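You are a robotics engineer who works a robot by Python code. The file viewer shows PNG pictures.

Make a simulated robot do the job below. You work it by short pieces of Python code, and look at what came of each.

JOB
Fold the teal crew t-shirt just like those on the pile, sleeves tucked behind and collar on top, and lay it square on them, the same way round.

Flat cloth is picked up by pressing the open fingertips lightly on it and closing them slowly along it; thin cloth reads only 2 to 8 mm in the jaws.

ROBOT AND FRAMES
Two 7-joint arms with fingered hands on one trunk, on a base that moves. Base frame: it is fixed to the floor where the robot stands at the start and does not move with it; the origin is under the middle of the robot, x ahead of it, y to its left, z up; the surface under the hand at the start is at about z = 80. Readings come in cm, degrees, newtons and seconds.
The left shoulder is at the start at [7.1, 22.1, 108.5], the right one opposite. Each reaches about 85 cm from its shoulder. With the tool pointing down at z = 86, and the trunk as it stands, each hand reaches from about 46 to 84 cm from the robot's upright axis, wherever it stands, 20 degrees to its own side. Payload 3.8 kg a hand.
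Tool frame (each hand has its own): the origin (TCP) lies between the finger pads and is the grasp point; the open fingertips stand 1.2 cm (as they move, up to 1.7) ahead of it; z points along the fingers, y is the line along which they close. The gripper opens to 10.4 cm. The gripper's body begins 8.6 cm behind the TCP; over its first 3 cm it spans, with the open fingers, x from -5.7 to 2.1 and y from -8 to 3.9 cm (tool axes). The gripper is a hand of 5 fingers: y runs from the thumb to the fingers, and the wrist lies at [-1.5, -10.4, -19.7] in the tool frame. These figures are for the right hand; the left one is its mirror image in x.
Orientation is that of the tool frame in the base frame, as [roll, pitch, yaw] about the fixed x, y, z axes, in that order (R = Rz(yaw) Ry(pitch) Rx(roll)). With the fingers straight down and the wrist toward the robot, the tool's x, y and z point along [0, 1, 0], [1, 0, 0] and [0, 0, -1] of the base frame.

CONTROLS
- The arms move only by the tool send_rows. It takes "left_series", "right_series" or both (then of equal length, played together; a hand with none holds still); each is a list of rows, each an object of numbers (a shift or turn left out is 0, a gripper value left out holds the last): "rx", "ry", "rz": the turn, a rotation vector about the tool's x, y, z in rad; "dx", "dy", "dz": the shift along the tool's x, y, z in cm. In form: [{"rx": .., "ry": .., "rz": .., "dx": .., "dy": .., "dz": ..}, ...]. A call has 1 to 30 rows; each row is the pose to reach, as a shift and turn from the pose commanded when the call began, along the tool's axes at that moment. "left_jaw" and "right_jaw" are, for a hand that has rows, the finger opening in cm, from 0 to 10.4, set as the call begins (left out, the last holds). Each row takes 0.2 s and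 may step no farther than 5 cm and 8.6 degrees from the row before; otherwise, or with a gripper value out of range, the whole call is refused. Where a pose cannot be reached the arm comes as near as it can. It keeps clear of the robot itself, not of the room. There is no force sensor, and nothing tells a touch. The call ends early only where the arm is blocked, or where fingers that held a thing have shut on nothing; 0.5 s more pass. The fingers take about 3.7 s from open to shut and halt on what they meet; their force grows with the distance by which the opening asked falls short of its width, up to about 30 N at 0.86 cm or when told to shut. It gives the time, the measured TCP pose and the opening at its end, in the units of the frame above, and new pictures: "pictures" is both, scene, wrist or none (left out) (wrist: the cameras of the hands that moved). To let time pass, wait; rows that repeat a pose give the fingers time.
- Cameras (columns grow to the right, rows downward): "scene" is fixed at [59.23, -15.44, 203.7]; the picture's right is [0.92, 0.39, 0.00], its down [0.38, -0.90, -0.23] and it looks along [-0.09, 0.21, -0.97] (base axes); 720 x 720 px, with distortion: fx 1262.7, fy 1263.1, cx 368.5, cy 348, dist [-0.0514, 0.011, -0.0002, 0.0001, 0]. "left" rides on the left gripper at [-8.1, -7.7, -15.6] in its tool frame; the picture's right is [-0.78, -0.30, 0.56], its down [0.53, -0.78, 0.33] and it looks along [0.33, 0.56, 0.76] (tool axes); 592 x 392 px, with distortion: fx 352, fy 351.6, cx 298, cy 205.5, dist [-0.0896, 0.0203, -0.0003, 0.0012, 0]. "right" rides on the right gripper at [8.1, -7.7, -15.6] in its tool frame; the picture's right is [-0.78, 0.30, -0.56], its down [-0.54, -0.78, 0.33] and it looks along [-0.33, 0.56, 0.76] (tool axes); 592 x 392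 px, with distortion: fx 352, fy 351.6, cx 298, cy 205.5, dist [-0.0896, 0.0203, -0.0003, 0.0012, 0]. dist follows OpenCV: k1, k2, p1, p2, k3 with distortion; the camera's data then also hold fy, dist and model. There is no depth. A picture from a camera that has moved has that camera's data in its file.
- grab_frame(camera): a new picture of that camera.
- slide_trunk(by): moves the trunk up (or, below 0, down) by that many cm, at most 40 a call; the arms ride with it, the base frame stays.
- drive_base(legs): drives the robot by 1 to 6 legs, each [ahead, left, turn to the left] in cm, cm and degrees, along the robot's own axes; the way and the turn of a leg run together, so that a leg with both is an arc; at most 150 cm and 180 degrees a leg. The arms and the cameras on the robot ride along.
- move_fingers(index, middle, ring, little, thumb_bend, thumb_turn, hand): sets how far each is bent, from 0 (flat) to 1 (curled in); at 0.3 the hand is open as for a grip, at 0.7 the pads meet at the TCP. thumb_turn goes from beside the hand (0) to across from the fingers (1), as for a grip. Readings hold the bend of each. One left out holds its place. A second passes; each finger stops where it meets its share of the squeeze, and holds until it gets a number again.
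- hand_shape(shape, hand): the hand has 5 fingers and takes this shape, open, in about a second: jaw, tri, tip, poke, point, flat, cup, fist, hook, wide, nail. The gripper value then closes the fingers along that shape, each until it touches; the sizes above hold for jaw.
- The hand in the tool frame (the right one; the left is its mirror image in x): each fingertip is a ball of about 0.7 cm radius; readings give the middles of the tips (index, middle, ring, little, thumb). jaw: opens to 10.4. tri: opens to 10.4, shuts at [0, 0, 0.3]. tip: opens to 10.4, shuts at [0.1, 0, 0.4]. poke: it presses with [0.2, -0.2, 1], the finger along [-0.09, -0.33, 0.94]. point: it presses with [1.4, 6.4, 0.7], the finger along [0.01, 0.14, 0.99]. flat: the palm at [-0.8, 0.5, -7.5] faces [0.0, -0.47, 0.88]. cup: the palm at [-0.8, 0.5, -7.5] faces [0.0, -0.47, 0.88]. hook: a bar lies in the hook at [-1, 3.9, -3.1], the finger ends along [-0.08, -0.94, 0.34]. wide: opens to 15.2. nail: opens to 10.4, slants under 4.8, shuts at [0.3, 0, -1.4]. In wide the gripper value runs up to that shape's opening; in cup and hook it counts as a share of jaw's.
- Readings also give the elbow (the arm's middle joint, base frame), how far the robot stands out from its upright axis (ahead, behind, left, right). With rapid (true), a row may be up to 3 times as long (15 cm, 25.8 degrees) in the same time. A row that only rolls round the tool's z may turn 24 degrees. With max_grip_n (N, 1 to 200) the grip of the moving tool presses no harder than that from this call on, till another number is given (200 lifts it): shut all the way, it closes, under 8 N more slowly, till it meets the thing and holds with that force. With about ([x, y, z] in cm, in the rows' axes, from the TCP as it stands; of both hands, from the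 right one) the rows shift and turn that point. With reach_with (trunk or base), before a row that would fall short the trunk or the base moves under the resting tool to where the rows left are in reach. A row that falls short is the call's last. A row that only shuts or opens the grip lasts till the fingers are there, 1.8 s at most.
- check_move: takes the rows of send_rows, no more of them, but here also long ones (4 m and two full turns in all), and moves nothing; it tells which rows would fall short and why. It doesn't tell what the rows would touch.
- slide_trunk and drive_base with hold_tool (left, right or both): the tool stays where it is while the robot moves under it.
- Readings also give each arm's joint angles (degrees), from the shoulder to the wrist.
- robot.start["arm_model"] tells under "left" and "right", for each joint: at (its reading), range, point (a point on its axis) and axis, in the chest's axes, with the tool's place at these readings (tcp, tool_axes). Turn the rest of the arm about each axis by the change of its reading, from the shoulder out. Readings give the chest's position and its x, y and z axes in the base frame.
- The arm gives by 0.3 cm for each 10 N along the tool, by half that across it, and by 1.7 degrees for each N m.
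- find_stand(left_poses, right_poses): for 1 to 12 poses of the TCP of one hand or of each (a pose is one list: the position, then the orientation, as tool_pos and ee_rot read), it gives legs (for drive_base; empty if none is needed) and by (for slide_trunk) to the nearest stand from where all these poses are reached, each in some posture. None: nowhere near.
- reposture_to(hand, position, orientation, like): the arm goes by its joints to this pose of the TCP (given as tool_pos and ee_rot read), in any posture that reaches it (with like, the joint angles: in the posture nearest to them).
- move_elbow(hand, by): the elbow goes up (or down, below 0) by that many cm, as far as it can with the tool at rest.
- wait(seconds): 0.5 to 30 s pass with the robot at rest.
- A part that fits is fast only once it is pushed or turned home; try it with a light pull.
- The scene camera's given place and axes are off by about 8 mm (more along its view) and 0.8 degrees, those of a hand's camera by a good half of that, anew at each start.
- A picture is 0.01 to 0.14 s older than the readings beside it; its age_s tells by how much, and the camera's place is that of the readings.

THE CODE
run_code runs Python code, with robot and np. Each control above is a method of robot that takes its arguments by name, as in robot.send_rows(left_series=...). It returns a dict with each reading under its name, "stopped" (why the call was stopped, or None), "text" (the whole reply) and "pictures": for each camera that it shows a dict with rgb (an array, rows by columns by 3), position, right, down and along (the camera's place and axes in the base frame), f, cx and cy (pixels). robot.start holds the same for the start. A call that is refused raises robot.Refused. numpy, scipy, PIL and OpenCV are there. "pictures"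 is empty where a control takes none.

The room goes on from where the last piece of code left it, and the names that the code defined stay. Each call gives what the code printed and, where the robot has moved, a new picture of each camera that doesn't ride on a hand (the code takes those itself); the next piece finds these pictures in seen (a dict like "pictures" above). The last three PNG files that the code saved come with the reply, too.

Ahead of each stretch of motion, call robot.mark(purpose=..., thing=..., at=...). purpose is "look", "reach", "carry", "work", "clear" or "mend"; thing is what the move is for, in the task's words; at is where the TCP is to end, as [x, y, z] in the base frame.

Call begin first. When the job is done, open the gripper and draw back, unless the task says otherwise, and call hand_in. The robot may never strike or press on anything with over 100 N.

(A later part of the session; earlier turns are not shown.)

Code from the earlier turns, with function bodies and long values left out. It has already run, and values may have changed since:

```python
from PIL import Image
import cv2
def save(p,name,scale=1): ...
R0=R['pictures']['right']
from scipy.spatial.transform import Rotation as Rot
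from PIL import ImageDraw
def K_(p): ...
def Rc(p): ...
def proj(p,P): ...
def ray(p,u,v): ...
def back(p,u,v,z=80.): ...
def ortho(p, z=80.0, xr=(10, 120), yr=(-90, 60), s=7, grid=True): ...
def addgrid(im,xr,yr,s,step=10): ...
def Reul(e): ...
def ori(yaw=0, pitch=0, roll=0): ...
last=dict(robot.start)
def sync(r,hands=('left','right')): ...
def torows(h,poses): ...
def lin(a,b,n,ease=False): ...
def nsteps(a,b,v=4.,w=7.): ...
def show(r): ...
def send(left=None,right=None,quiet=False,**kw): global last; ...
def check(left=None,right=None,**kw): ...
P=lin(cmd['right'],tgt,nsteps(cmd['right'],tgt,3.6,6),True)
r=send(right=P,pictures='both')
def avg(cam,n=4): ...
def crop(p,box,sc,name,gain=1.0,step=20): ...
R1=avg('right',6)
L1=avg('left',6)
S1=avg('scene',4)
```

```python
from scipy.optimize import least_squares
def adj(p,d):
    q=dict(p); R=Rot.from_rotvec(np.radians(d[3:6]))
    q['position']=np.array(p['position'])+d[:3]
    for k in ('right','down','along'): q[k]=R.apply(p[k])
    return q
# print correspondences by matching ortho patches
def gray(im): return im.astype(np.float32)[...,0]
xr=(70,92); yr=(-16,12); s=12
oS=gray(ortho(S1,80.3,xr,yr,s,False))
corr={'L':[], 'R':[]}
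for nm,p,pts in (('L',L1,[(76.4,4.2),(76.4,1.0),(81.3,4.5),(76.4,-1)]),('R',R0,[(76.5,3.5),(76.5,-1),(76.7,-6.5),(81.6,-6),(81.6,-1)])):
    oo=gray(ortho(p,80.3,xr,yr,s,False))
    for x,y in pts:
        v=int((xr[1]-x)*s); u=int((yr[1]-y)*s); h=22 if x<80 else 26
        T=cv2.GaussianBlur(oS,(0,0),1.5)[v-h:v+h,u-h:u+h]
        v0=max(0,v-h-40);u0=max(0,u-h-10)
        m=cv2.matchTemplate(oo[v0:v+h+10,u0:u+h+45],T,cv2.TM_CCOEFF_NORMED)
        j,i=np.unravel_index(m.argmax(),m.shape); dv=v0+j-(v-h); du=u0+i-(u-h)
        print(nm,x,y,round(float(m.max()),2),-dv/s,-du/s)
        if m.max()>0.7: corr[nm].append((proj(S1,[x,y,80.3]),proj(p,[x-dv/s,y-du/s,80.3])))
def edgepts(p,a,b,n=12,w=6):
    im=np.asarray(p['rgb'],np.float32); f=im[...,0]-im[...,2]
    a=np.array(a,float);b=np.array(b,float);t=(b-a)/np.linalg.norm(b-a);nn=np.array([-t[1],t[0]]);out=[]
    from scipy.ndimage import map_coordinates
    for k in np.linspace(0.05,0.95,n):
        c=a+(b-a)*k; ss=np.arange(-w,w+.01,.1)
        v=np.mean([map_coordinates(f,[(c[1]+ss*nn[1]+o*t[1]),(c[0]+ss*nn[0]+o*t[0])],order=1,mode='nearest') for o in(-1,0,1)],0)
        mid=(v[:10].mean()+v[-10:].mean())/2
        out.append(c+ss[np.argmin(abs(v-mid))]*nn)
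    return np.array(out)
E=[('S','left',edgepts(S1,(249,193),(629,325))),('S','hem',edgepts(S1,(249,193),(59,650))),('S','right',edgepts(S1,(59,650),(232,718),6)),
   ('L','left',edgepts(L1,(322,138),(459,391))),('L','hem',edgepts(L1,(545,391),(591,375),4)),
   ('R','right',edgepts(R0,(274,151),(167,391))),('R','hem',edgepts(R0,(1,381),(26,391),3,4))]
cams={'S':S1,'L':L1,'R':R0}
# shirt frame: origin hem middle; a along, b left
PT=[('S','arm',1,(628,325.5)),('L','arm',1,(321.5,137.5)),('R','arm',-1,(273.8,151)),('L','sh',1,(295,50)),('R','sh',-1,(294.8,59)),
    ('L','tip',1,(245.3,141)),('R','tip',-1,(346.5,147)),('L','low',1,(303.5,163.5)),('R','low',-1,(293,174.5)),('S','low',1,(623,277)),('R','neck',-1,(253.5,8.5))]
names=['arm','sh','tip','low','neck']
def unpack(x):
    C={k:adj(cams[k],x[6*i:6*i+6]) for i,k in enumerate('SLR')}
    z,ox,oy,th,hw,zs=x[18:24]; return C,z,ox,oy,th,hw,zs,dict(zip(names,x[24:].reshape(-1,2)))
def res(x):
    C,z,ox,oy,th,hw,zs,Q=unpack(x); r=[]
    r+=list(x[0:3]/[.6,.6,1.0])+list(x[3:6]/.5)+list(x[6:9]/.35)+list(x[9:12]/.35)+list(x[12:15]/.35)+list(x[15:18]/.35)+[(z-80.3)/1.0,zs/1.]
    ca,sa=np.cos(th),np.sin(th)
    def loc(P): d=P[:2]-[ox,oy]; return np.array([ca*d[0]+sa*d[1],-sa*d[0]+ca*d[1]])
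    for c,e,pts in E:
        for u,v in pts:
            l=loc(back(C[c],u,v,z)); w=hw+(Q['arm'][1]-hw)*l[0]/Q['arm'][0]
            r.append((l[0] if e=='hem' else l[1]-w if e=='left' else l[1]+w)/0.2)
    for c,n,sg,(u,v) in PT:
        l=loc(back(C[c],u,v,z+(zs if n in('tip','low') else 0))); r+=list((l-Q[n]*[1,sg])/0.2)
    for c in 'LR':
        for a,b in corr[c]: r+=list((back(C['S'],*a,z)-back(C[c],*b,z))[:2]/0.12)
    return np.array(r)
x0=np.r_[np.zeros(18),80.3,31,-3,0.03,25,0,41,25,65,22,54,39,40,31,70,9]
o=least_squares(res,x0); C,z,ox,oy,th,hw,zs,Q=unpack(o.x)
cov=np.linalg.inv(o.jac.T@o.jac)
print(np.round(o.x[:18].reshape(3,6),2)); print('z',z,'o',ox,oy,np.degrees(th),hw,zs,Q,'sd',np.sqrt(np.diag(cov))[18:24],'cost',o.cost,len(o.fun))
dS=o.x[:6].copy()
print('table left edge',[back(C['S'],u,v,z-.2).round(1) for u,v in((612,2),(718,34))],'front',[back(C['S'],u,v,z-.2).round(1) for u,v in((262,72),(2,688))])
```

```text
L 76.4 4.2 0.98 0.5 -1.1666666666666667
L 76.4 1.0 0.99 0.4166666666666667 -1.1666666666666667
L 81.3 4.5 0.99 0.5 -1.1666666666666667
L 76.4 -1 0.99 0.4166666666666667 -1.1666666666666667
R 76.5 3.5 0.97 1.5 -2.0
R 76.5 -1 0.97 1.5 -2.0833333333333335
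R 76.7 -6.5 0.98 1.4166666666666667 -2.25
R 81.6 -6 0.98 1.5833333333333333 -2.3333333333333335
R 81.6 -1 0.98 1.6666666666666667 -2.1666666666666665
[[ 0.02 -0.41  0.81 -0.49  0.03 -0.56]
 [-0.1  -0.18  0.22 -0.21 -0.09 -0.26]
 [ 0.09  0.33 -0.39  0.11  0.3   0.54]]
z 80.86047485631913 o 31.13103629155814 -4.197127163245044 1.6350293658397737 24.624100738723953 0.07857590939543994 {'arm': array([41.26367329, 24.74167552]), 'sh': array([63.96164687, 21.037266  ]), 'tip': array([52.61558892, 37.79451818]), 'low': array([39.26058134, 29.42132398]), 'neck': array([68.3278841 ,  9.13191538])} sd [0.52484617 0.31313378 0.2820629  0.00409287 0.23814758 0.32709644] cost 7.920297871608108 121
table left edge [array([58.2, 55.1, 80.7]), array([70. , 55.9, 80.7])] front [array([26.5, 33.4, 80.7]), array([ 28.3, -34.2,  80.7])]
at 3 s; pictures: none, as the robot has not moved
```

```python
SH=dict(o=np.array([ox,oy]),th=th)
def sh2w(a,b,S=None):
    S=S or SH; c,s_=np.cos(S['th']),np.sin(S['th']); return S['o']+np.array([c*a-s_*b,s_*a+c*b])
def both(x,z,yaw=0,pitch=0,w=30.3):
    return dict(left=(np.array([x,w,z]),ori(yaw,pitch)),right=(np.array([x,-w,z]),ori(-yaw,pitch)))
def chk(seq,**kw):
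    r=check(left=[q['left'] for q in seq],right=[q['right'] for q in seq],**kw); return r
for xg in (71,74,77):
    print('--',xg); chk([both(50,105),both(xg,88),both(xg,81.5),both(xg,95),both(xg,110)])
for xe,pe in ((45,0),(45,30),(40,0),(40,30),(36,20)):
    print('--',xe,pe); chk([both(50,105),both(71,88),both(71,110),both(60,100,0,pe/2),both(xe,84,0,pe)])
```

```text
-- 71
every row is in reach
left fingertips at the last pose, as now bent (base frame): [[76.8, 29.7, 109.7], [76.9, 31.4, 109.6], [77.0, 33.1, 110.0], [76.7, 34.6, 111.9], [65.1, 30.3, 109.8]]
right fingertips at the last pose, as now bent (base frame): [[76.8, -29.7, 109.8], [76.9, -31.4, 109.7], [76.9, -33.1, 110.1], [76.7, -34.6, 112.0], [65.1, -30.3, 109.9]]
-- 74
right hand would fall short: row 5 (row 5: joint 2 at its end (1 is at the shoulder); short by 4.6 cm and 0.0 degrees; another posture of the arm reaches the last pose; with reach_with the robot looks for a place from which the rows are in reach)
left fingertips at the last pose, as now bent (base frame): [[79.8, 29.7, 109.7], [79.9, 31.4, 109.6], [80.0, 33.1, 110.0], [79.7, 34.6, 111.9], [68.1, 30.3, 109.8]]
right fingertips at the last pose, as now bent (base frame): [[79.8, -29.7, 109.8], [79.9, -31.4, 109.7], [79.9, -33.1, 110.1], [79.7, -34.6, 112.0], [68.1, -30.3, 109.9]]
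-- 77
left hand would fall short: row 5 (row 5: the arm is stretched; short by 4.8 cm and 0.0 degrees; no clear posture reaches the last pose from here; it does with the base 10.0 cm ahead and 0.0 to the left; it does with the tool turned by [21.0, -21.0, 0.0] degrees about the base axes; with reach_with the robot looks for a place from which the rows are in reach)
right hand would fall short: row 2, 3, 4, 5 (row 2: joint 1, 2 at its end (1 is at the shoulder); short by 1.5 cm and 0.0 degrees; no clear posture reaches the last pose from here; it does with the base 10.0 cm ahead and 0.0 to the left; it does with the tool turned by [21.0, -21.0, 0.0] degrees about the base axes; with reach_with the robot looks for a place from which the rows are in reach)
left fingertips at the last pose, as now bent (base frame): [[82.8, 29.7, 109.7], [82.9, 31.4, 109.6], [83.0, 33.1, 110.0], [82.7, 34.6, 111.9], [71.1, 30.3, 109.8]]
right fingertips at the last pose, as now bent (base frame): [[82.8, -29.7, 109.8], [82.9, -31.4, 109.7], [82.9, -33.1, 110.1], [82.7, -34.6, 112.0], [71.1, -30.3, 109.9]]
-- 45 0
every row is in reach
left fingertips at the last pose, as now bent (base frame): [[50.8, 29.7, 83.7], [50.9, 31.4, 83.6], [51.0, 33.1, 84.0], [50.7, 34.6, 85.9], [39.1, 30.3, 83.9]]
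right fingertips at the last pose, as now bent (base frame): [[50.8, -29.7, 83.7], [50.9, -31.4, 83.6], [50.9, -33.1, 84.0], [50.7, -34.6, 85.9], [39.1, -30.3, 83.8]]
-- 45 30
left hand would fall short: row 5 (row 5: joint 4 at its end (1 is at the shoulder); short by 1.1 cm and 1.0 degrees; the last pose is in reach with the trunk moved by 5.0 cm; with reach_with the robot looks for a place from which the rows are in reach)
right hand would fall short: row 5 (row 5: joint 4 at its end (1 is at the shoulder); short by 1.1 cm and 1.0 degrees; the last pose is in reach with the trunk moved by 5.0 cm; with reach_with the robot looks for a place from which the rows are in reach)
left fingertips at the last pose, as now bent (base frame): [[50.1, 29.7, 86.7], [50.3, 31.4, 86.7], [50.2, 33.1, 87.0], [49.0, 34.6, 88.5], [40.0, 30.3, 80.9]]
right fingertips at the last pose, as now bent (base frame): [[50.2, -29.7, 86.7], [50.3, -31.4, 86.6], [50.1, -33.1, 87.0], [49.0, -34.6, 88.5], [40.0, -30.3, 80.9]]
-- 40 0
every row is in reach
left fingertips at the last pose, as now bent (base frame): [[45.8, 29.7, 83.8], [45.9, 31.4, 83.7], [46.0, 33.1, 84.1], [45.7, 34.6, 86.0], [34.1, 30.3, 83.9]]
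right fingertips at the last pose, as now bent (base frame): [[45.8, -29.7, 83.7], [45.9, -31.4, 83.6], [45.9, -33.1, 84.0], [45.7, -34.6, 85.9], [34.1, -30.3, 83.8]]
-- 40 30
left hand would fall short: row 5 (row 5: joint 4 at its end (1 is at the shoulder); short by 9.4 cm and 6.0 degrees; the last pose is in reach with the trunk moved by 5.0 cm; with reach_with the robot looks for a place from which the rows are in reach)
right hand would fall short: row 5 (row 5: joint 4 at its end (1 is at the shoulder); short by 9.4 cm and 6.0 degrees; the last pose is in reach with the trunk moved by 5.0 cm; with reach_with the robot looks for a place from which the rows are in reach)
left fingertips at the last pose, as now bent (base frame): [[45.1, 29.7, 86.7], [45.3, 31.4, 86.7], [45.2, 33.1, 87.1], [44.0, 34.6, 88.5], [35.0, 30.3, 80.9]]
right fingertips at the last pose, as now bent (base frame): [[45.2, -29.7, 86.7], [45.3, -31.4, 86.6], [45.1, -33.1, 87.0], [44.0, -34.6, 88.5], [35.0, -30.3, 80.9]]
-- 36 20
left hand would fall short: row 5 (row 5: joint 4 at its end (1 is at the shoulder); short by 11.5 cm and 4.0 degrees; the last pose is in reach with the trunk moved by 10.0 cm; with reach_with the robot looks for a place from which the rows are in reach)
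right hand would fall short: row 5 (row 5: joint 4 at its end (1 is at the shoulder); short by 11.5 cm and 4.0 degrees; the last pose is in reach with the trunk moved by 10.0 cm; with reach_with the robot looks for a place from which the rows are in reach)
left fingertips at the last pose, as now bent (base frame): [[41.5, 29.7, 85.8], [41.6, 31.4, 85.7], [41.6, 33.1, 86.1], [40.7, 34.6, 87.8], [30.5, 30.3, 81.9]]
right fingertips at the last pose, as now bent (base frame): [[41.5, -29.7, 85.7], [41.7, -31.4, 85.7], [41.5, -33.1, 86.1], [40.7, -34.6, 87.8], [30.5, -30.3, 81.8]]
at 3 s; pictures: scene
```

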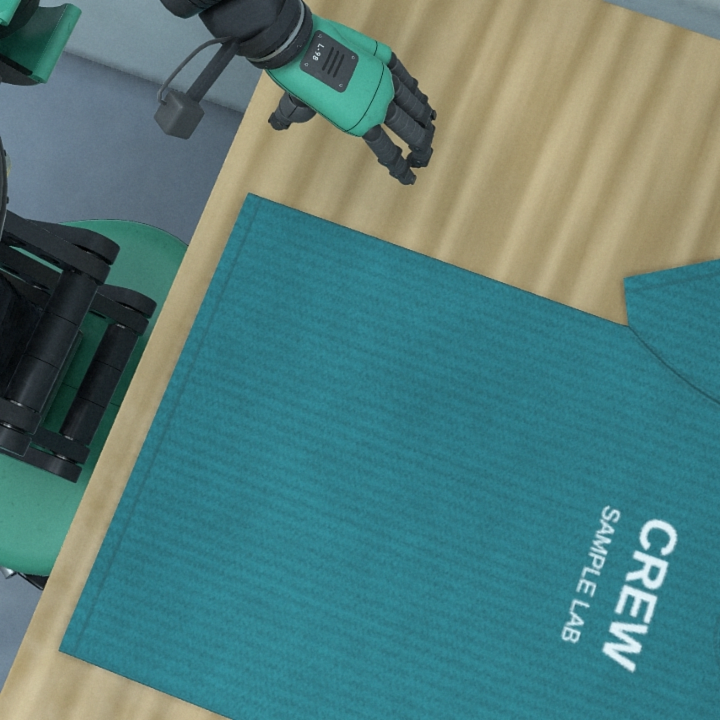

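```python
AM=robot.start['arm_model']
def fk_chest(h,q):
    m=AM[h]; R=Rot.identity(); t=np.zeros(3); pts=[]
    for i in range(7):
        ax=np.array(m['axis'][i]); ax=ax/np.linalg.norm(ax); p=np.array(m['point'][i])
        pts.append(R.apply(p)+t)
        Ri=Rot.from_rotvec(ax*np.radians(q[i]-m['at'][i])); ti=p-Ri.apply(p)
        t=R.apply(ti)+t; R=R*Ri
    return R.apply(m['tcp'])+t, R*Rot.from_matrix(np.array(m['tool_axes']).T), np.array(pts)
def fk(h,q,r=None):
    r=r or last; Rc_=Rot.from_matrix(np.array(r['chest axes']).T); c=np.array(r['chest position'])
    p,R,pts=fk_chest(h,q); return Rc_.apply(p)+c,Rc_*R,Rc_.apply(pts)+c
for h in('left','right'):
    p,R,pts=fk(h,last[h+'_joint angles']); print(h,p.round(2),R.as_euler('xyz',degrees=True).round(1),pts[3].round(1),last[h+'_tool_pos'],last[h+'_elbow'])
def ik(h,pose,q0,ez=None,r=None):
    lo,hi=np.array(AM[h]['range']).T
    def f(q):
        p,R,pts=fk(h,q,r)
        return np.r_[(p-pose[0])*3,np.degrees((R*pose[1].inv()).as_rotvec())*2,(q-q0)*0.003,[] if ez is None else [(pts[3,2]-ez)*.5]]
    o=least_squares(f,np.clip(q0,lo+.1,hi-.1),bounds=(lo,hi)); p,R,pts=fk(h,o.x,r)
    return o.x,np.linalg.norm(p-pose[0]),pts[3]
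q0=np.array(last['left_joint angles'])
for x,z,pt in((50,105,0),(71,81.5,0),(71,110,0),(45,83,0),(45,83,20)):
    for ez in (95,100,105,110,115):
        q,e,el=ik('left',both(x,z,0,pt)['left'],q0,ez); print(x,z,pt,ez,q.round(0),round(e,2),el.round(0))
```

```text
left [ 41.74  20.32 105.68] [180.   -0.3  90.5] [ 19.4  48.6 110.7] [41.77, 20.31, 105.59] [19.4, 48.71, 110.7]
right [ 46.92 -62.06 114.05] [-179.9   -0.2   48. ] [  9.2 -49.2 119.8] [46.98, -62.05, 114.05] [9.31, -49.12, 119.8]
50 105 0 95 [  62.   47.   -7.  117.   54. -115.   26.] 0.08 [24. 43. 98.]
50 105 0 100 [  64.   54.  -12.  117.   61. -109.   30.] 0.0 [ 23.  45. 100.]
50 105 0 105 [ 74.  68. -28. 117.  71. -98.  36.] 0.0 [ 19.  49. 105.]
50 105 0 110 [103.  77. -62. 117.  80. -87.  39.] 0.0 [ 16.  50. 110.]
50 105 0 115 [ 154.   77. -118.  117.   87.  -77.   40.] 0.0 [ 14.  50. 115.]
71 81.5 0 95 [ 65.  33. -33.  68.  39. -68.  13.] 0.0 [29. 37. 95.]
71 81.5 0 100 [ 77.  43. -60.  68.  55. -59.  23.] 0.0 [ 29.  40. 100.]
71 81.5 0 105 [ 93.  46. -87.  68.  69. -50.  29.] 0.0 [ 29.  41. 105.]
71 81.5 0 110 [ 109.   44. -115.   68.   83.  -40.   32.] 0.0 [ 30.  40. 110.]
71 81.5 0 115 [ 123.   35. -142.   68.  104.  -28.   31.] 0.0 [ 31.  38. 115.]
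71 110 0 95 [  94.   10.    1.   55.    6. -100.   -7.] 0.49 [ 36.  27. 107.]
71 110 0 100 [  95.   10.    1.   54.    7. -100.   -7.] 0.31 [ 36.  27. 108.]
71 110 0 105 [ 95.  11.   1.  53.   7. -99.  -7.] 0.13 [ 36.  27. 108.]
71 110 0 110 [100.  25. -31.  52.  39. -94.   6.] 0.0 [ 34.  33. 110.]
71 110 0 115 [115.  36. -70.  52.  72. -82.  14.] 0.0 [ 32.  37. 115.]
45 83 0 95 [ 149.   98. -147.  135.   52.  -60.   49.] 0.48 [  7.  51. 105.]
45 83 0 100 [ 149.   96. -147.  135.   52.  -59.   50.] 0.26 [  8.  51. 106.]
45 83 0 105 [ 149.   95. -147.  134.   52.  -59.   51.] 0.05 [  8.  51. 106.]
45 83 0 110 [ 35.  94. -36. 134.  53. -53.  56.] 0.0 [  9.  51. 110.]
45 83 0 115 [  8. 104. -13. 134.  54. -45.  64.] 0.0 [ 10.  51. 115.]
45 83 20 95 [ 139.  113. -147.  143.   20.  -46.   56.] 0.28 [  0.  50. 100.]
45 83 20 100 [ 139.  112. -147.  143.   19.  -46.   58.] 0.05 [  1.  50. 101.]
45 83 20 105 [ 120.  105. -131.  143.   15.  -44.   69.] 0.0 [  3.  51. 105.]
45 83 20 110 [ 73. 101. -87. 143.  10. -42.  83.] 0.0 [  5.  51. 110.]
45 83 20 115 [ 27. 106. -45. 143.   3. -41.  99.] 0.0 [  8.  51. 115.]
at 3 s; pictures: none, as the robot has not moved
```

```python
q,e,el=ik('right',(np.array([52,-30,105.]),ori()),np.array([70,62,-22,114,68,-100,33.]),103); print(q.round(0),e,el)
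robot.mark(purpose='reach',thing='the teal crew t-shirt (left side fold)',at=[33.7,10,82])
r=robot.reposture_to(hand='right',position=[52,-30,105],orientation=[180,0,90],like=[float(v) for v in q]); last=r; show(r)
r=robot.drive_base(legs=[[-10,55.5,0],[0,55.8,-88.2],[8.5,37,0]]); last=r; sync(r); print(r['text'])
```

```text
[  72.   60.  -24.  113.   65. -102.   33.] 2.16812601387894e-05 [ 22.05519933 -46.74655953 103.0001318 ]
stopped None
time_s 5.5
left_tool_pos [41.75, 20.3, 105.65]
left_ee_rot [-180.0, -0.3, 90.4]
left_gripper_width 10.38
left_joint angles [104.9, 69.8, -56.4, 134.8, 82.4, -99.0, 61.2]
left_elbow [19.41, 48.68, 110.8]
right_tool_pos [52.01, -29.97, 105.02]
right_ee_rot [-179.8, -0.1, 90.2]
right_gripper_width 10.38
right_joint angles [81.1, 66.5, -36.5, 112.9, 71.1, -95.5, 35.2]
right_elbow [20.29, -48.19, 106.0]
robot x, y, heading [0.19, -0.38, -0.2]
trunk travel left (down, up) [-17.0, 28.7]
chest position [3.18, -0.0, 109.44]
time_s: 8.4
left_tool_pos: [41.13, 23.62, 105.63]
left_ee_rot: [-179.9, -0.3, 90.4]
left_gripper_width: 10.38
left_shape: jaw
left_bend: [0.3, 0.3, 0.3, 0.3, 0.3, 0.97]
left_fingertips: [[-0.59, 5.8, 0.37], [1.14, 5.9, 0.38], [2.8, 5.96, 0.03], [4.23, 5.63, -1.88], [0.08, -5.85, 0.19]]
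left_joint angles: [104.9, 69.8, -56.4, 134.8, 82.4, -99.0, 61.2]
left_elbow: [18.81, 51.89, 110.81]
right_tool_pos: [51.38, -26.75, 104.97]
right_ee_rot: [-179.7, -0.2, 90.1]
right_gripper_width: 10.38
right_shape: jaw
right_bend: [0.3, 0.3, 0.3, 0.3, 0.3, 0.97]
right_fingertips: [[0.56, 5.8, 0.26], [-1.12, 5.9, 0.39], [-2.8, 5.92, -0.02], [-4.31, 5.71, -1.98], [-0.06, -5.87, 0.17]]
right_joint angles: [81.0, 66.6, -36.4, 112.9, 71.1, -95.5, 35.2]
right_elbow: [19.59, -44.88, 106.0]
trunk travel left (down, up): [-17.0, 28.6]
robot x, y, heading: [-0.59, 3.22, 0.2]
stands out: [60.0, 32.0, 56.0, 56.0]
chest position: [2.58, 3.26, 109.42]
chest axes: [[0.9771, 0.0001, -0.2127], [-0.0001, 1.0, 0.0], [0.2127, 0.0, 0.9771]]
stopped in leg 1: the robot was blocked (the scanner: something stands in an arm's way); the commanded pose is now the measured one
at 8 s; pictures: scene
```

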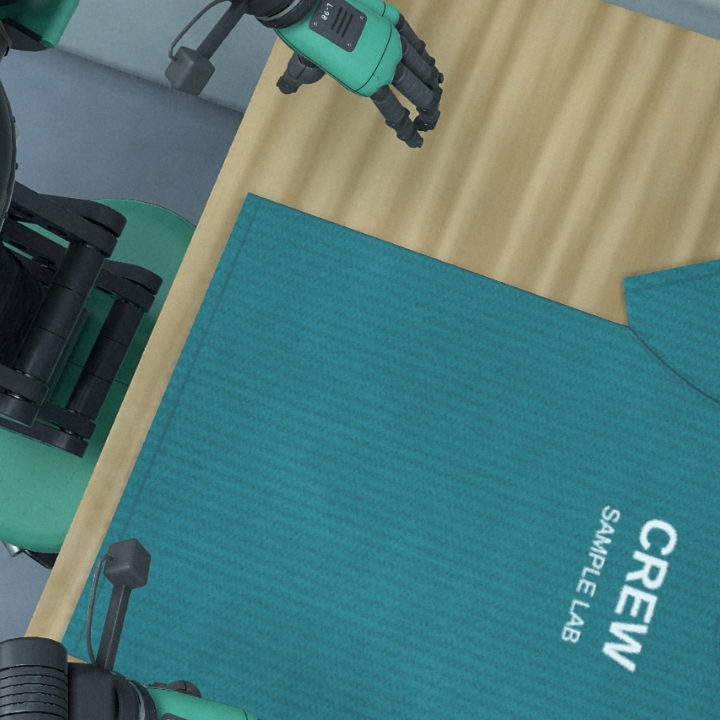

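```python
S2=adj(r['pictures']['scene'],dS)
print('wall foot',[back(S2,u,v,0).round(1) for u,v in((75,58),(150,83),(240,113))])
L2=avg('left',3); R2=avg('right',3)
save(L2,'l.png',2); save(R2,'r.png',2)
for x in (78,82,86,90,94):
    r_=robot.find_stand(right_poses=[[x,-19,81.5,180,0,90]]); print(x,r_['text'])
for x in (80,84,88):
    print(x); check(right=[(np.array([x,-19,81.5]),ori())])
print([m for m in dir(robot) if not m.startswith('_')])
```

```text
wall foot [array([-26.5,  55.7,   0. ]), array([-12.2,  56.3,   0. ]), array([ 4.7, 57. ,  0. ])]
78 legs: [[7.5, 0.0, 0.0]]
by: -10.0
82 legs: [[7.5, 0.0, 0.0], [0.0, 0.0, 15.0]]
by: -10.0
86 legs: [[15.0, 0.0, 0.0], [0.0, 0.0, 15.0]]
by: 0.0
90 legs: [[15.0, 0.0, 0.0], [0.0, 0.0, 15.0]]
by: 0.0
94 legs: [[15.0, 0.0, 0.0], [0.0, 0.0, 15.0]]
by: 0.0
80
right hand would fall short: row 1 (row 1: the arm is stretched; short by 1.5 cm and 0.0 degrees; the last pose is in reach with the trunk moved by -15.0 cm; with reach_with the robot looks for a place from which the rows are in reach)
right fingertips at the last pose, as now bent (base frame): [[85.8, -18.4, 81.3], [85.9, -20.1, 81.2], [85.9, -21.8, 81.6], [85.7, -23.3, 83.5], [74.1, -19.0, 81.4]]
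84
right hand would fall short: row 1 (row 1: the arm is stretched; short by 6.3 cm and 0.0 degrees; the last pose is in reach with the trunk moved by -15.0 cm; with reach_with the robot looks for a place from which the rows are in reach)
right fingertips at the last pose, as now bent (base frame): [[89.8, -18.4, 81.3], [89.9, -20.1, 81.2], [89.9, -21.8, 81.6], [89.7, -23.3, 83.5], [78.1, -19.0, 81.4]]
88
right hand would fall short: row 1 (row 1: the arm is stretched; short by 10.8 cm and 0.0 degrees; no clear posture reaches the last pose from here; it does with the base 10.0 cm ahead and 0.0 to the left and the trunk moved by -15.0; with reach_with the robot looks for a place from which the rows are in reach)
right fingertips at the last pose, as now bent (base frame): [[93.8, -18.4, 81.3], [93.9, -20.1, 81.2], [93.9, -21.8, 81.6], [93.7, -23.3, 83.5], [82.1, -19.0, 81.4]]
['Refused', 'start']
at 8 s; pictures: scene, l.png, r.png
```

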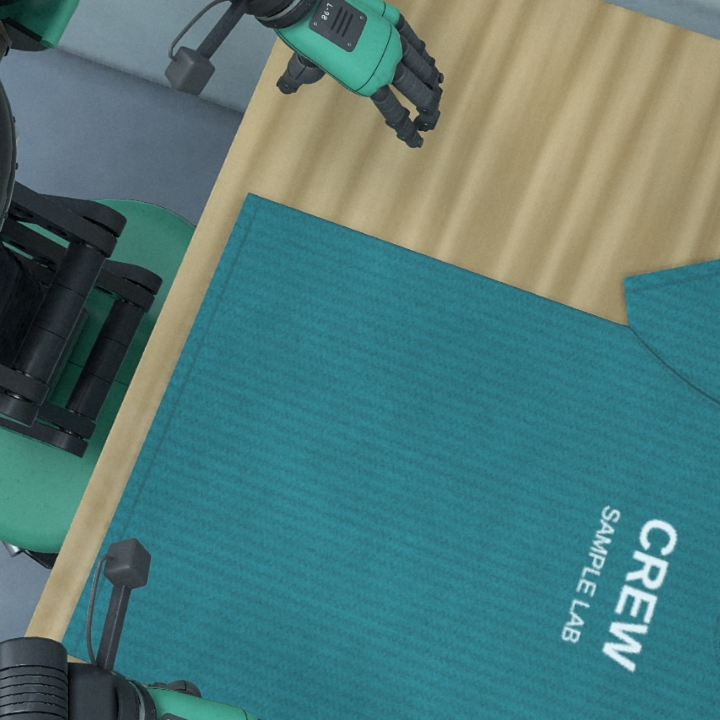

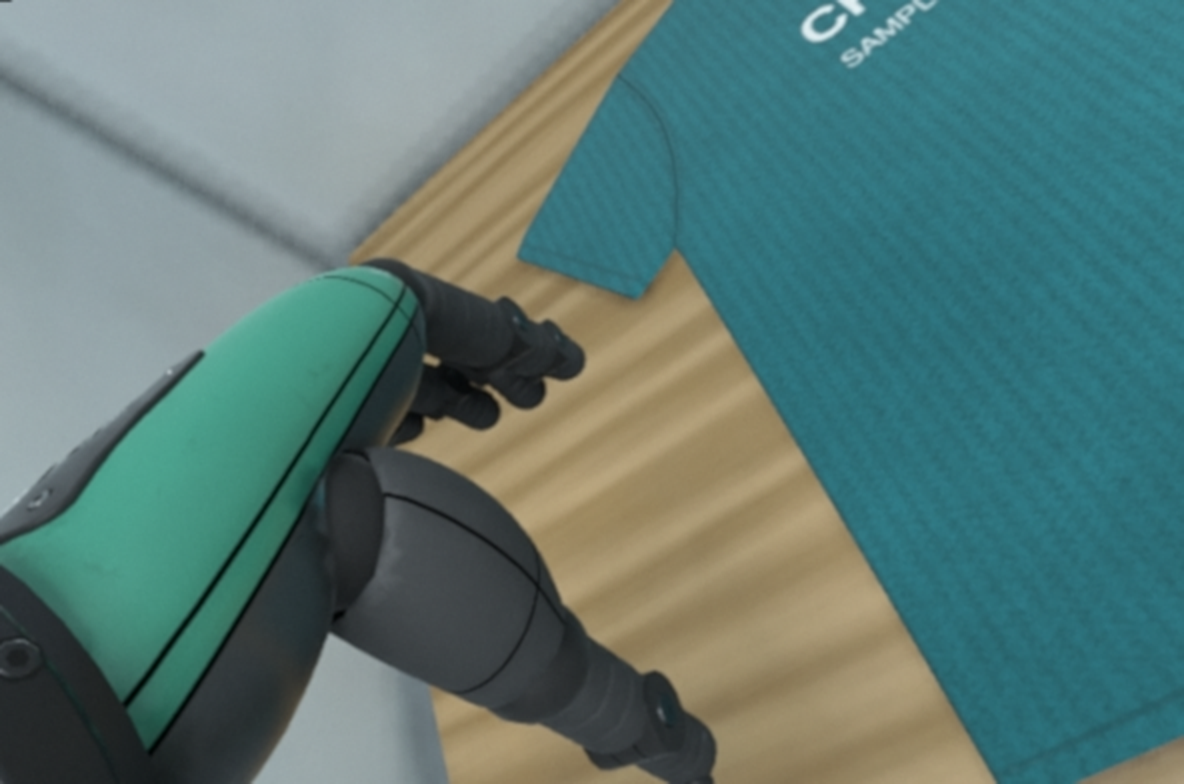

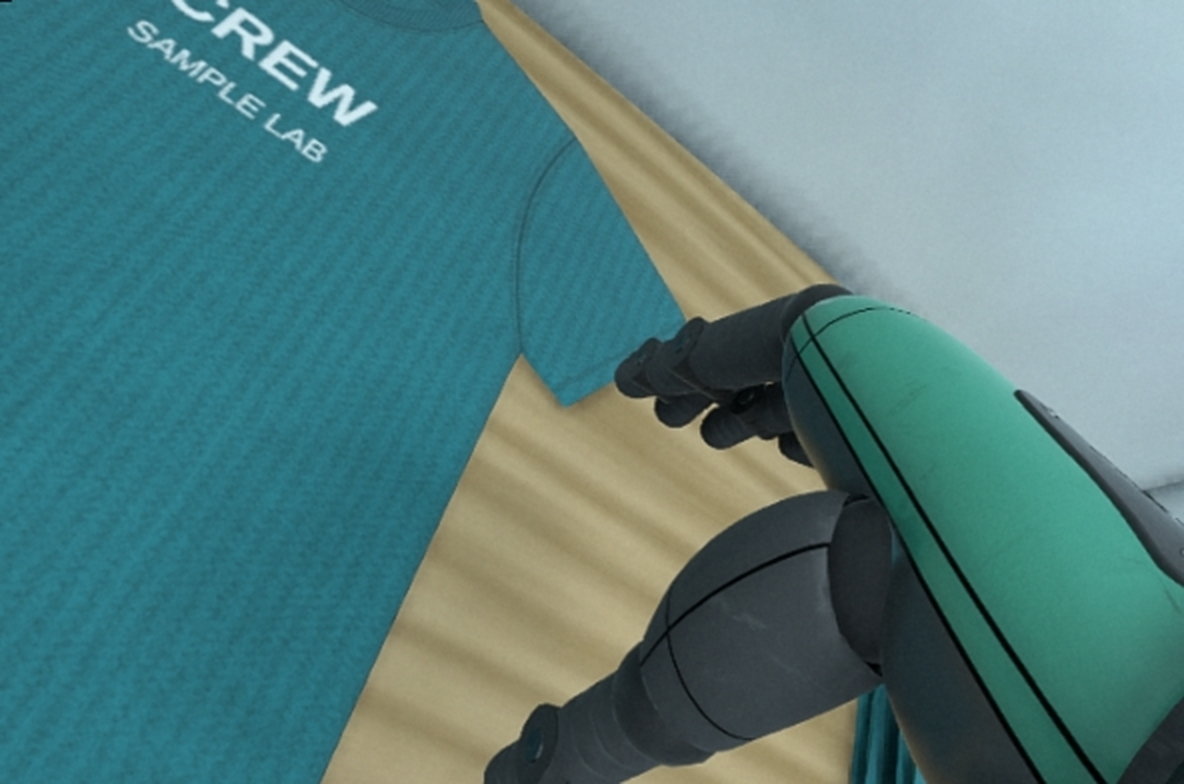

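```python
# fast FK
def rodm(ax,a):
    K=np.array([[0,-ax[2],ax[1]],[ax[2],0,-ax[0]],[-ax[1],ax[0],0]]); return np.eye(3)+np.sin(a)*K+(1-np.cos(a))*K@K
_AM={h:dict(ax=np.array(AM[h]['axis'])/np.linalg.norm(AM[h]['axis'],axis=1)[:,None],p=np.array(AM[h]['point']),at=np.array(AM[h]['at']),tcp=np.array(AM[h]['tcp']),T=Rot.from_matrix(np.array(AM[h]['tool_axes']).T).as_matrix()) for h in AM}
def ffk(h,q,base,ch=(3.0,109.4,12.33)):
    m=_AM[h]; R=rodm([0,0,1],np.radians(base[2])); t=np.array([base[0],base[1],0])+R@np.array([ch[0],0.38,ch[1]]); R=R@rodm([0,1,0],np.radians(ch[2])); pts=[]
    for i in range(7):
        p=m['p'][i]; pts.append(R@p+t); Ri=rodm(m['ax'][i],np.radians(q[i]-m['at'][i])); t=R@(p-Ri@p)+t; R=R@Ri
    return R@m['tcp']+t,R@m['T'],np.array(pts)
def spheres(h,p,R,pts):
    s_=1 if h=='right' else -1; S=[]
    for t in (0.3,0.65,1): S.append((*(pts[1]*(1-t)+pts[3]*t),6.5))
    for t in (0.33,0.66,1): S.append((*(pts[3]*(1-t)+pts[5]*t),5.5))
    for v,r_ in (((-1.5,-6,-14),5),((-1.7,-1,-8),5.5),((-1.5,1,-2),4.5),((8.1,-7.7,-15.6),3)): S.append((*(p+R@(np.array(v)*[s_,1,1])),r_))
    return np.array(S)
def bodysph(base,ch=(3.0,109.4,12.33)):
    R=rodm([0,0,1],np.radians(base[2])); t=np.array([base[0],base[1],0])+R@np.array([ch[0],0,ch[1]]); R=R@rodm([0,1,0],np.radians(ch[2]))
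    return np.array([(*(t+R@np.array(v)),r_) for v,r_ in (((1,7,-2),13),((1,-7,-2),13),((0,4,-18),12),((0,-4,-18),12),((4,0,24),12),((4,22,0),7.5),((4,-22,0),7.5))])
def gap(A,B): return np.linalg.norm(A[:,None,:3]-B[None,:,:3],axis=2)-A[:,None,3]-B[None,:,3]
LO,HI=np.array(AM['left']['range']).T
def rerr(R,Rt): return np.degrees(Rot.from_matrix(R@Rt.T).as_rotvec())
pn=np.r_[sh2w(3.5,-14.1),82]; pf=np.r_[sh2w(62,-14.1),82]; print(pn,pf)
def solve1(xb,ch,seed):
    def f(v):
        base=(xb,v[0],v[1]); ql=v[2:9]; qr=v[9:16]; yl,ll,yr_,lr=v[16:20]
        a=ffk('left',ql,base,ch); b=ffk('right',qr,base,ch)
        A=spheres('left',*a);B=spheres('right',*b);T=bodysph(base,ch)
        pen=np.r_[gap(A,B).ravel(),gap(A[2:],T).ravel(),gap(B[2:],T).ravel()]
        return np.r_[(a[0]-pn)*5,(b[0]-pf)*5,rerr(a[1],ori(yl,0,ll).as_matrix())*2,rerr(b[1],ori(yr_,5,lr).as_matrix())*2,(yl-91)*.05,(yr_-91)*.05,ll*.1,lr*.08,np.minimum(pen-2,0)*2,min(qr[3]-22,0)]
    lo=np.r_[-70,10,LO+6,LO+6,0,-30,0,-45];hi=np.r_[0,80,HI-6,HI-6,120,30,120,45]
    o=least_squares(f,np.clip(seed,lo+.1,hi-.1),bounds=(lo,hi),max_nfev=80); return o
seed=np.r_[-35,50,70,10,-40,100,40,-70,60,90,40,-30,30,40,-60,0,60,0,70,20]
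for xb,ch in ((0,(3,109.4,12.3)),(5,(3,109.4,12.3)),(10,(3,109.4,12.3))):
    o=solve1(xb,ch,seed); print(xb,round(o.cost,2),o.x[:2].round(0),o.x[2:9].round(0),o.x[9:16].round(0),o.x[16:].round(0))
crop(S1,(0,0,300,720),2,'a.png',1.8)
```

```text
[ 35.03192339 -18.19152175  82.        ] [ 93.50810556 -16.52235454  82.        ]
0 3.95 [-37.  64.] [  75.  -17.  -90.   98.   27. -109.  111.] [ 77.  57. -46.  22.  81. -39. -58.] [ 70.  -9.  66. -26.]
5 1.09 [-41.  69.] [  91.  -16.  -96.   99.   47. -109.  125.] [ 72.  59. -22.  22.  77. -56. -64.] [ 81.  -3.  73. -13.]
10 0.19 [-46.  74.] [  93.  -10.  -97.  104.   49. -109.  124.] [ 69.  62. -17.  22.  81. -66. -69.] [87. -1. 83. -5.]
at 8 s; pictures: a.png
```

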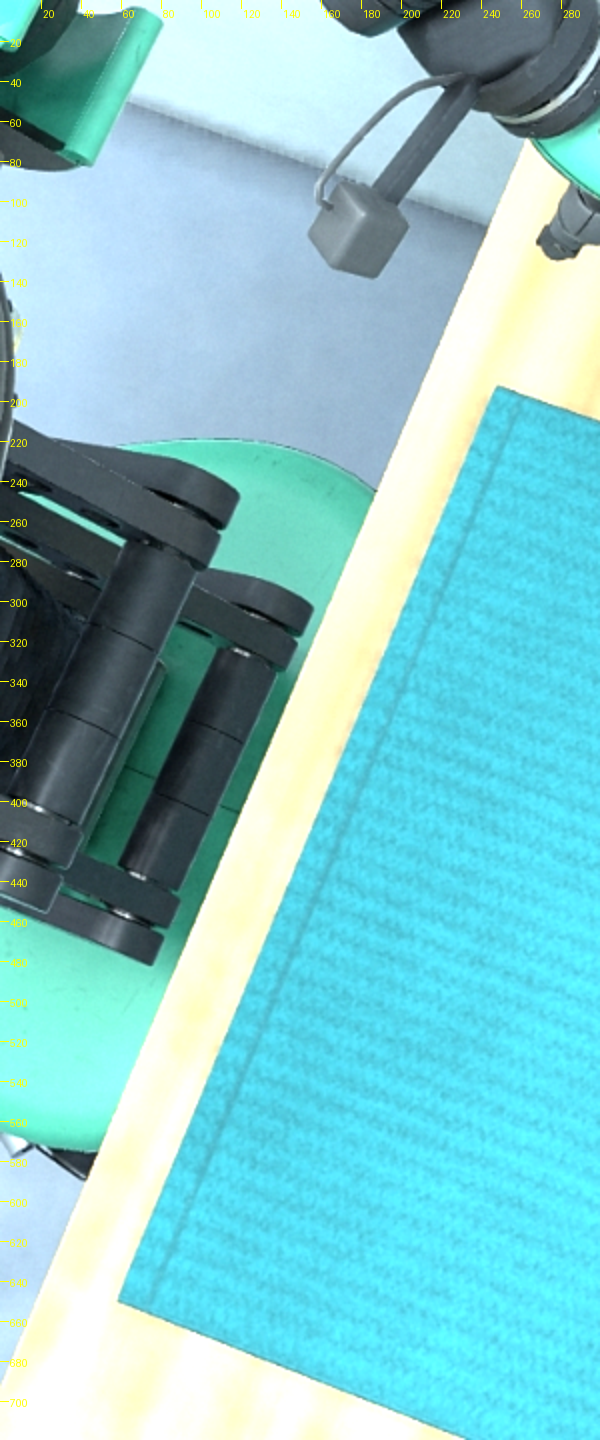

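```python
S1a=adj(S1,dS); S2=adj(avg('scene',4),dS)
g1=cv2.cvtColor(S1['rgb'],cv2.COLOR_RGB2GRAY).astype(np.float32); g2=cv2.cvtColor(S2['rgb'],cv2.COLOR_RGB2GRAY).astype(np.float32)
def T2(b): 
    M=np.eye(4); M[:3,:3]=rodm([0,0,1],np.radians(b[2])); M[:2,3]=b[:2]; return M
b1=np.array([0.19,-0.38,-0.2]); b2=np.array([-0.59,3.22,0.2])
M=T2(b2)@np.linalg.inv(T2(b1))
for (u,v) in ((100,255),(135,312),(65,445),(25,425),(110,228),(40,560),(60,35),(88,112)[::-1],(180,115)):
    best=[]
    h=14; uu,vv=np.meshgrid(np.arange(u-h,u+h+1),np.arange(v-h,v+h+1))
    D=np.array([ray(S1a,a,b) for a,b in zip(uu.ravel(),vv.ravel())]); o_=S1a['position']
    for z_ in np.arange(0,135,1.):
        P=o_+D*((z_-o_[2])/D[:,2:3]); P2=P@M[:3,:3].T+M[:3,3]; uv=proj(S2,P2).astype(np.float32)
        w=cv2.remap(g2,uv[:,0].reshape(uu.shape),uv[:,1].reshape(uu.shape),cv2.INTER_LINEAR)
        best.append((np.corrcoef(w.ravel(),g1[vv,uu].ravel())[0,1],z_))
    c,z_=max(best); print((u,v),round(c,3),back(S1a,u,v,z_).round(1))
for z_ in (15,25): print([back(S1a,u,v,z_).round(0)[:2].tolist() for u,v in((60,222),(110,218),(150,227),(187,245),(0,563),(25,573),(47,575))])
```

```text
(100, 255) 0.868 [ 9.8 14.2 52. ]
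(135, 312) 0.688 [ 9.5 13.6 25. ]
(65, 445) 0.612 [ 8.8 -8.3 27. ]
(25, 425) 0.896 [11.  -9.1 54. ]
(110, 228) 0.938 [10.4 17.3 55. ]
(40, 560) 0.703 [  5.3 -25.6   0. ]
numpy/lib/_function_base_impl.py:3065: RuntimeWarning: invalid value encountered in divide
  c /= stddev[:, None]
numpy/lib/_function_base_impl.py:3066: RuntimeWarning: invalid value encountered in divide
  c /= stddev[None, :]
(60, 35) 0.976 [-20.8  50.4  23. ]
(112, 88) -0.238 [ 27.7  12.2 121. ]
(180, 115) 0.923 [ 29.9  15.5 111. ]
[[-10.0, 24.0], [-3.0, 28.0], [3.0, 29.0], [10.0, 28.0], [4.0, -28.0], [8.0, -28.0], [11.0, -27.0]]
[[-7.0, 22.0], [-0.0, 25.0], [6.0, 26.0], [12.0, 26.0], [7.0, -27.0], [11.0, -27.0], [14.0, -26.0]]
at 8 s; pictures: none, as the robot has not moved
```

```python
def bnow(): return np.array(last['robot x, y, heading'],float)
def rel(pose,bplan,bn=None):
    bn=bnow() if bn is None else bn
    M=T2(bn)@np.linalg.inv(T2(np.array(bplan,float))); return (M[:3,:3]@np.array(pose[0],float)+M[:3,3],Rot.from_matrix(M[:3,:3])*pose[1])
def up(pose,dz,d=(0,0)): return (np.array(pose[0],float)+[d[0],d[1],dz],pose[1])
def chk2(L_,R_,b=None):
    if b is not None: L_=[rel(p,b) for p in L_]; R_=[rel(p,b) for p in R_]
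    r=robot.check_move(left_series=torows('left',L_),right_series=torows('right',R_))
    print('\n'.join(l for l in r['text'].split('\n') if 'fingertips' not in l)); return r
for b in ((4,-41,68),(4,-41,62),(4,-44,64)):
  for yl,yr_,lr in ((80,72,-16),(70,70,-22),(60,65,-25)):
    PL=(pn,ori(yl)); PR=(pf,ori(yr_,5,lr)); print('==',b,yl,yr_,lr)
    chk2([up(PL,10),PL],[up(PR,10),PR],b)
```

```text
== (4, -41, 68) 80 72 -16
every row is in reach
== (4, -41, 68) 70 70 -22
every row is in reach
== (4, -41, 68) 60 65 -25
every row is in reach
== (4, -41, 62) 80 72 -16
right hand would fall short: row 2 (row 2: the arm is stretched; short by 0.9 cm and 0.0 degrees; the last pose is in reach with the trunk moved by -5.0 cm; with reach_with the robot looks for a place from which the rows are in reach)
== (4, -41, 62) 70 70 -22
every row is in reach
== (4, -41, 62) 60 65 -25
every row is in reach
== (4, -44, 64) 80 72 -16
right hand would fall short: row 1, 2 (row 1: the arm is stretched; short by 0.5 cm and 0.0 degrees; the last pose is in reach with the trunk moved by -5.0 cm; with reach_with the robot looks for a place from which the rows are in reach)
== (4, -44, 64) 70 70 -22
every row is in reach
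== (4, -44, 64) 60 65 -25
every row is in reach
at 8 s; pictures: scene
```

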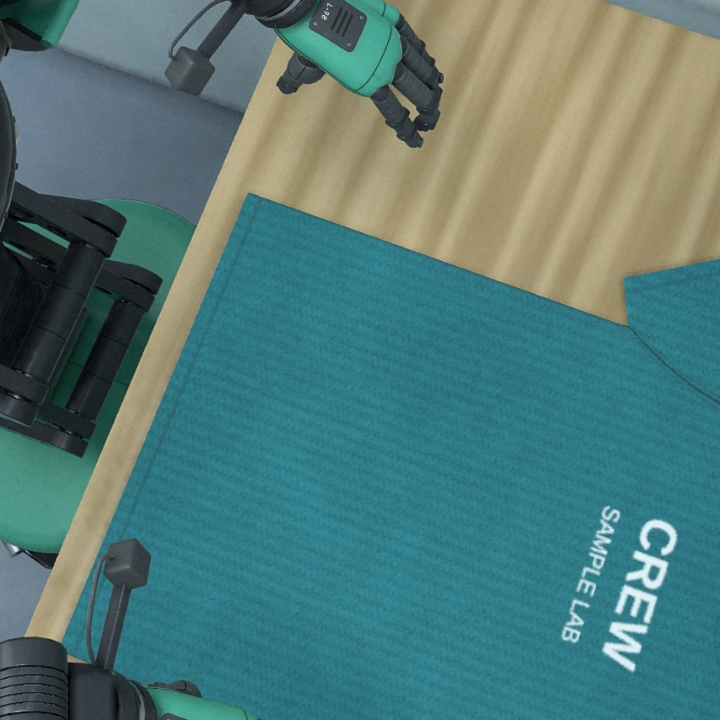

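```python
def leg_to(b0,b1):
    th_=np.radians(b1[2]-b0[2]); d=rodm([0,0,1],-np.radians(b0[2]))[:2,:2]@(np.array(b1[:2])-np.array(b0[:2]))
    V=np.eye(2) if abs(th_)<1e-6 else np.array([[np.sin(th_),-(1-np.cos(th_))],[1-np.cos(th_),np.sin(th_)]])/th_
    v=np.linalg.solve(V,d); return [float(v[0]),float(v[1]),float(b1[2]-b0[2])]
def drive(ways,**kw):
    global last
    b=bnow(); legs=[]
    for w in ways: legs.append(leg_to(b,w)); b=np.array(w,float)
    print('legs',np.round(legs,1).tolist())
    r=robot.drive_base(legs=legs,**kw); last=r; sync(r); show(r)
    if r['stopped']: print(r['text'])
    return r
robot.mark(purpose='reach',thing='the teal crew t-shirt (right fold line, at hem and shoulder)',at=[93.5,-16.5,82])
r=drive([(-2,-8,0.2),(-6,-41,68)])
L3=avg('left',3); R3=avg('right',3); save(L3,'l.png',2); save(R3,'r.png',2)
```

```text
legs [[-1.4, -11.2, 0.0], [-23.1, -26.6, 67.8]]
stopped None
time_s 13.1
left_tool_pos [-9.26, 5.76, 105.65]
left_ee_rot [180.0, -0.3, 158.6]
left_gripper_width 10.38
left_joint angles [104.9, 69.8, -56.4, 134.8, 82.4, -99.0, 61.2]
left_elbow [-43.91, -4.48, 110.81]
right_tool_pos [41.3, -3.39, 104.97]
right_ee_rot [-179.8, -0.2, 158.4]
right_gripper_width 10.38
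right_joint angles [81.0, 66.6, -36.4, 112.9, 71.2, -95.5, 35.2]
right_elbow [46.4, -39.62, 105.98]
robot x, y, heading [-5.38, -40.33, 68.4]
trunk travel left (down, up) [-17.0, 28.6]
chest position [-4.66, -37.6, 109.4]
at 13 s; pictures: scene, l.png, r.png
```

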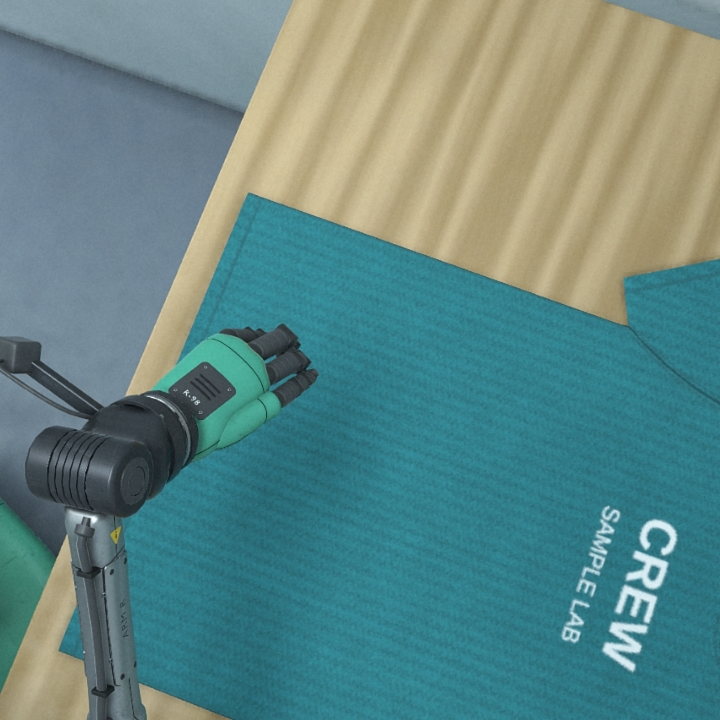

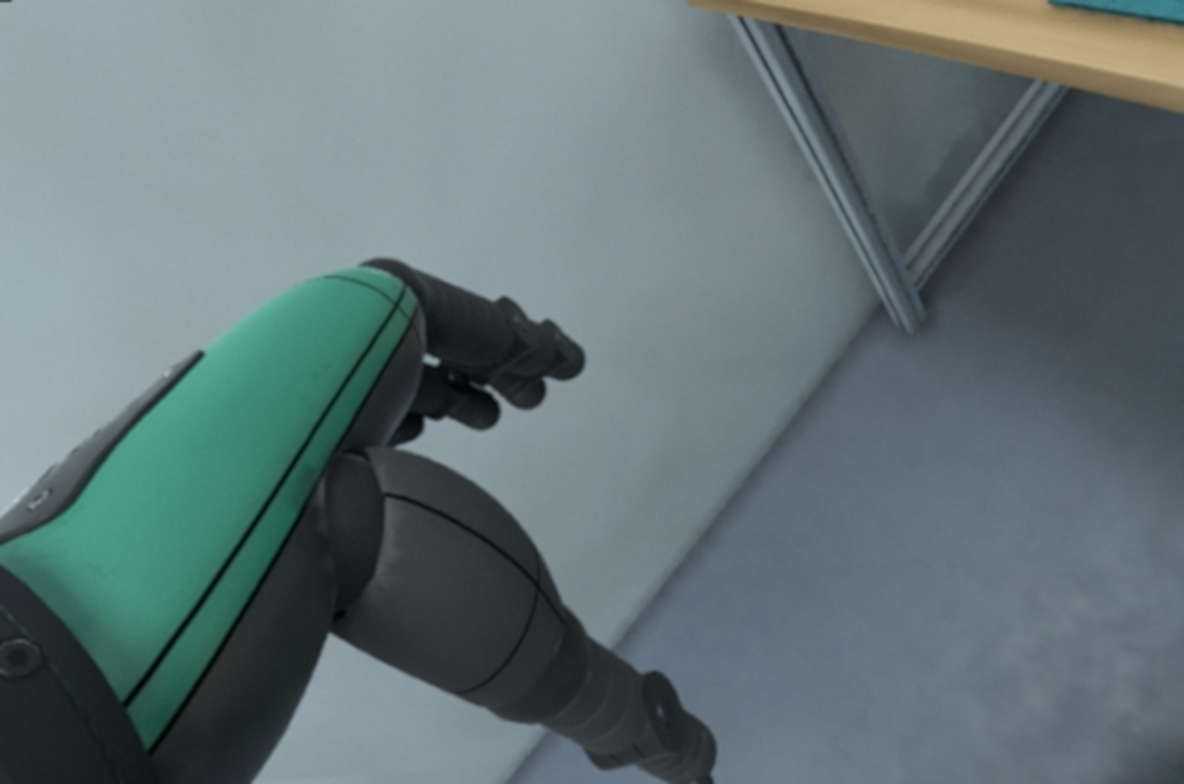

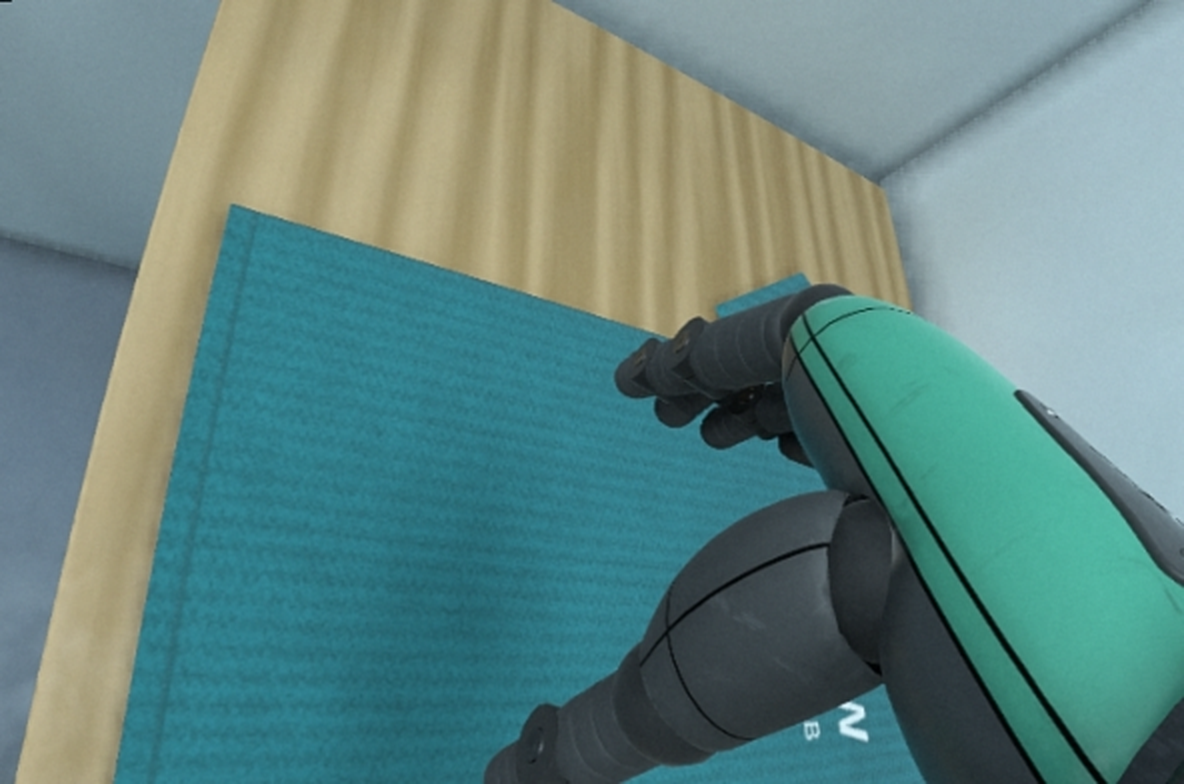

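```python
Image.fromarray(np.clip(ortho(L3,0,(-40,110),(-70,80),5)*1.4,0,255).astype(np.uint8)).save('a.png')
for b in ((6,-42,69),(7,-43,70)):
  for yl,yr_,lr in ((85,80,-14),(82,76,-12),(80,72,-10),(80,66,-6)):
    PL=(pn,ori(yl)); PR=(pf,ori(yr_,5,lr)); print('==',b,yl,yr_,lr)
    chk2([up(PL,10),up(PL,-1)],[up(PR,10),up(PR,-1)],b)
```

```text
== (6, -42, 69) 85 80 -14
every row is in reach
== (6, -42, 69) 82 76 -12
every row is in reach
== (6, -42, 69) 80 72 -10
every row is in reach
== (6, -42, 69) 80 66 -6
every row is in reach
== (7, -43, 70) 85 80 -14
every row is in reach
== (7, -43, 70) 82 76 -12
every row is in reach
== (7, -43, 70) 80 72 -10
every row is in reach
== (7, -43, 70) 80 66 -6
every row is in reach
at 13 s; pictures: scene, a.png
```

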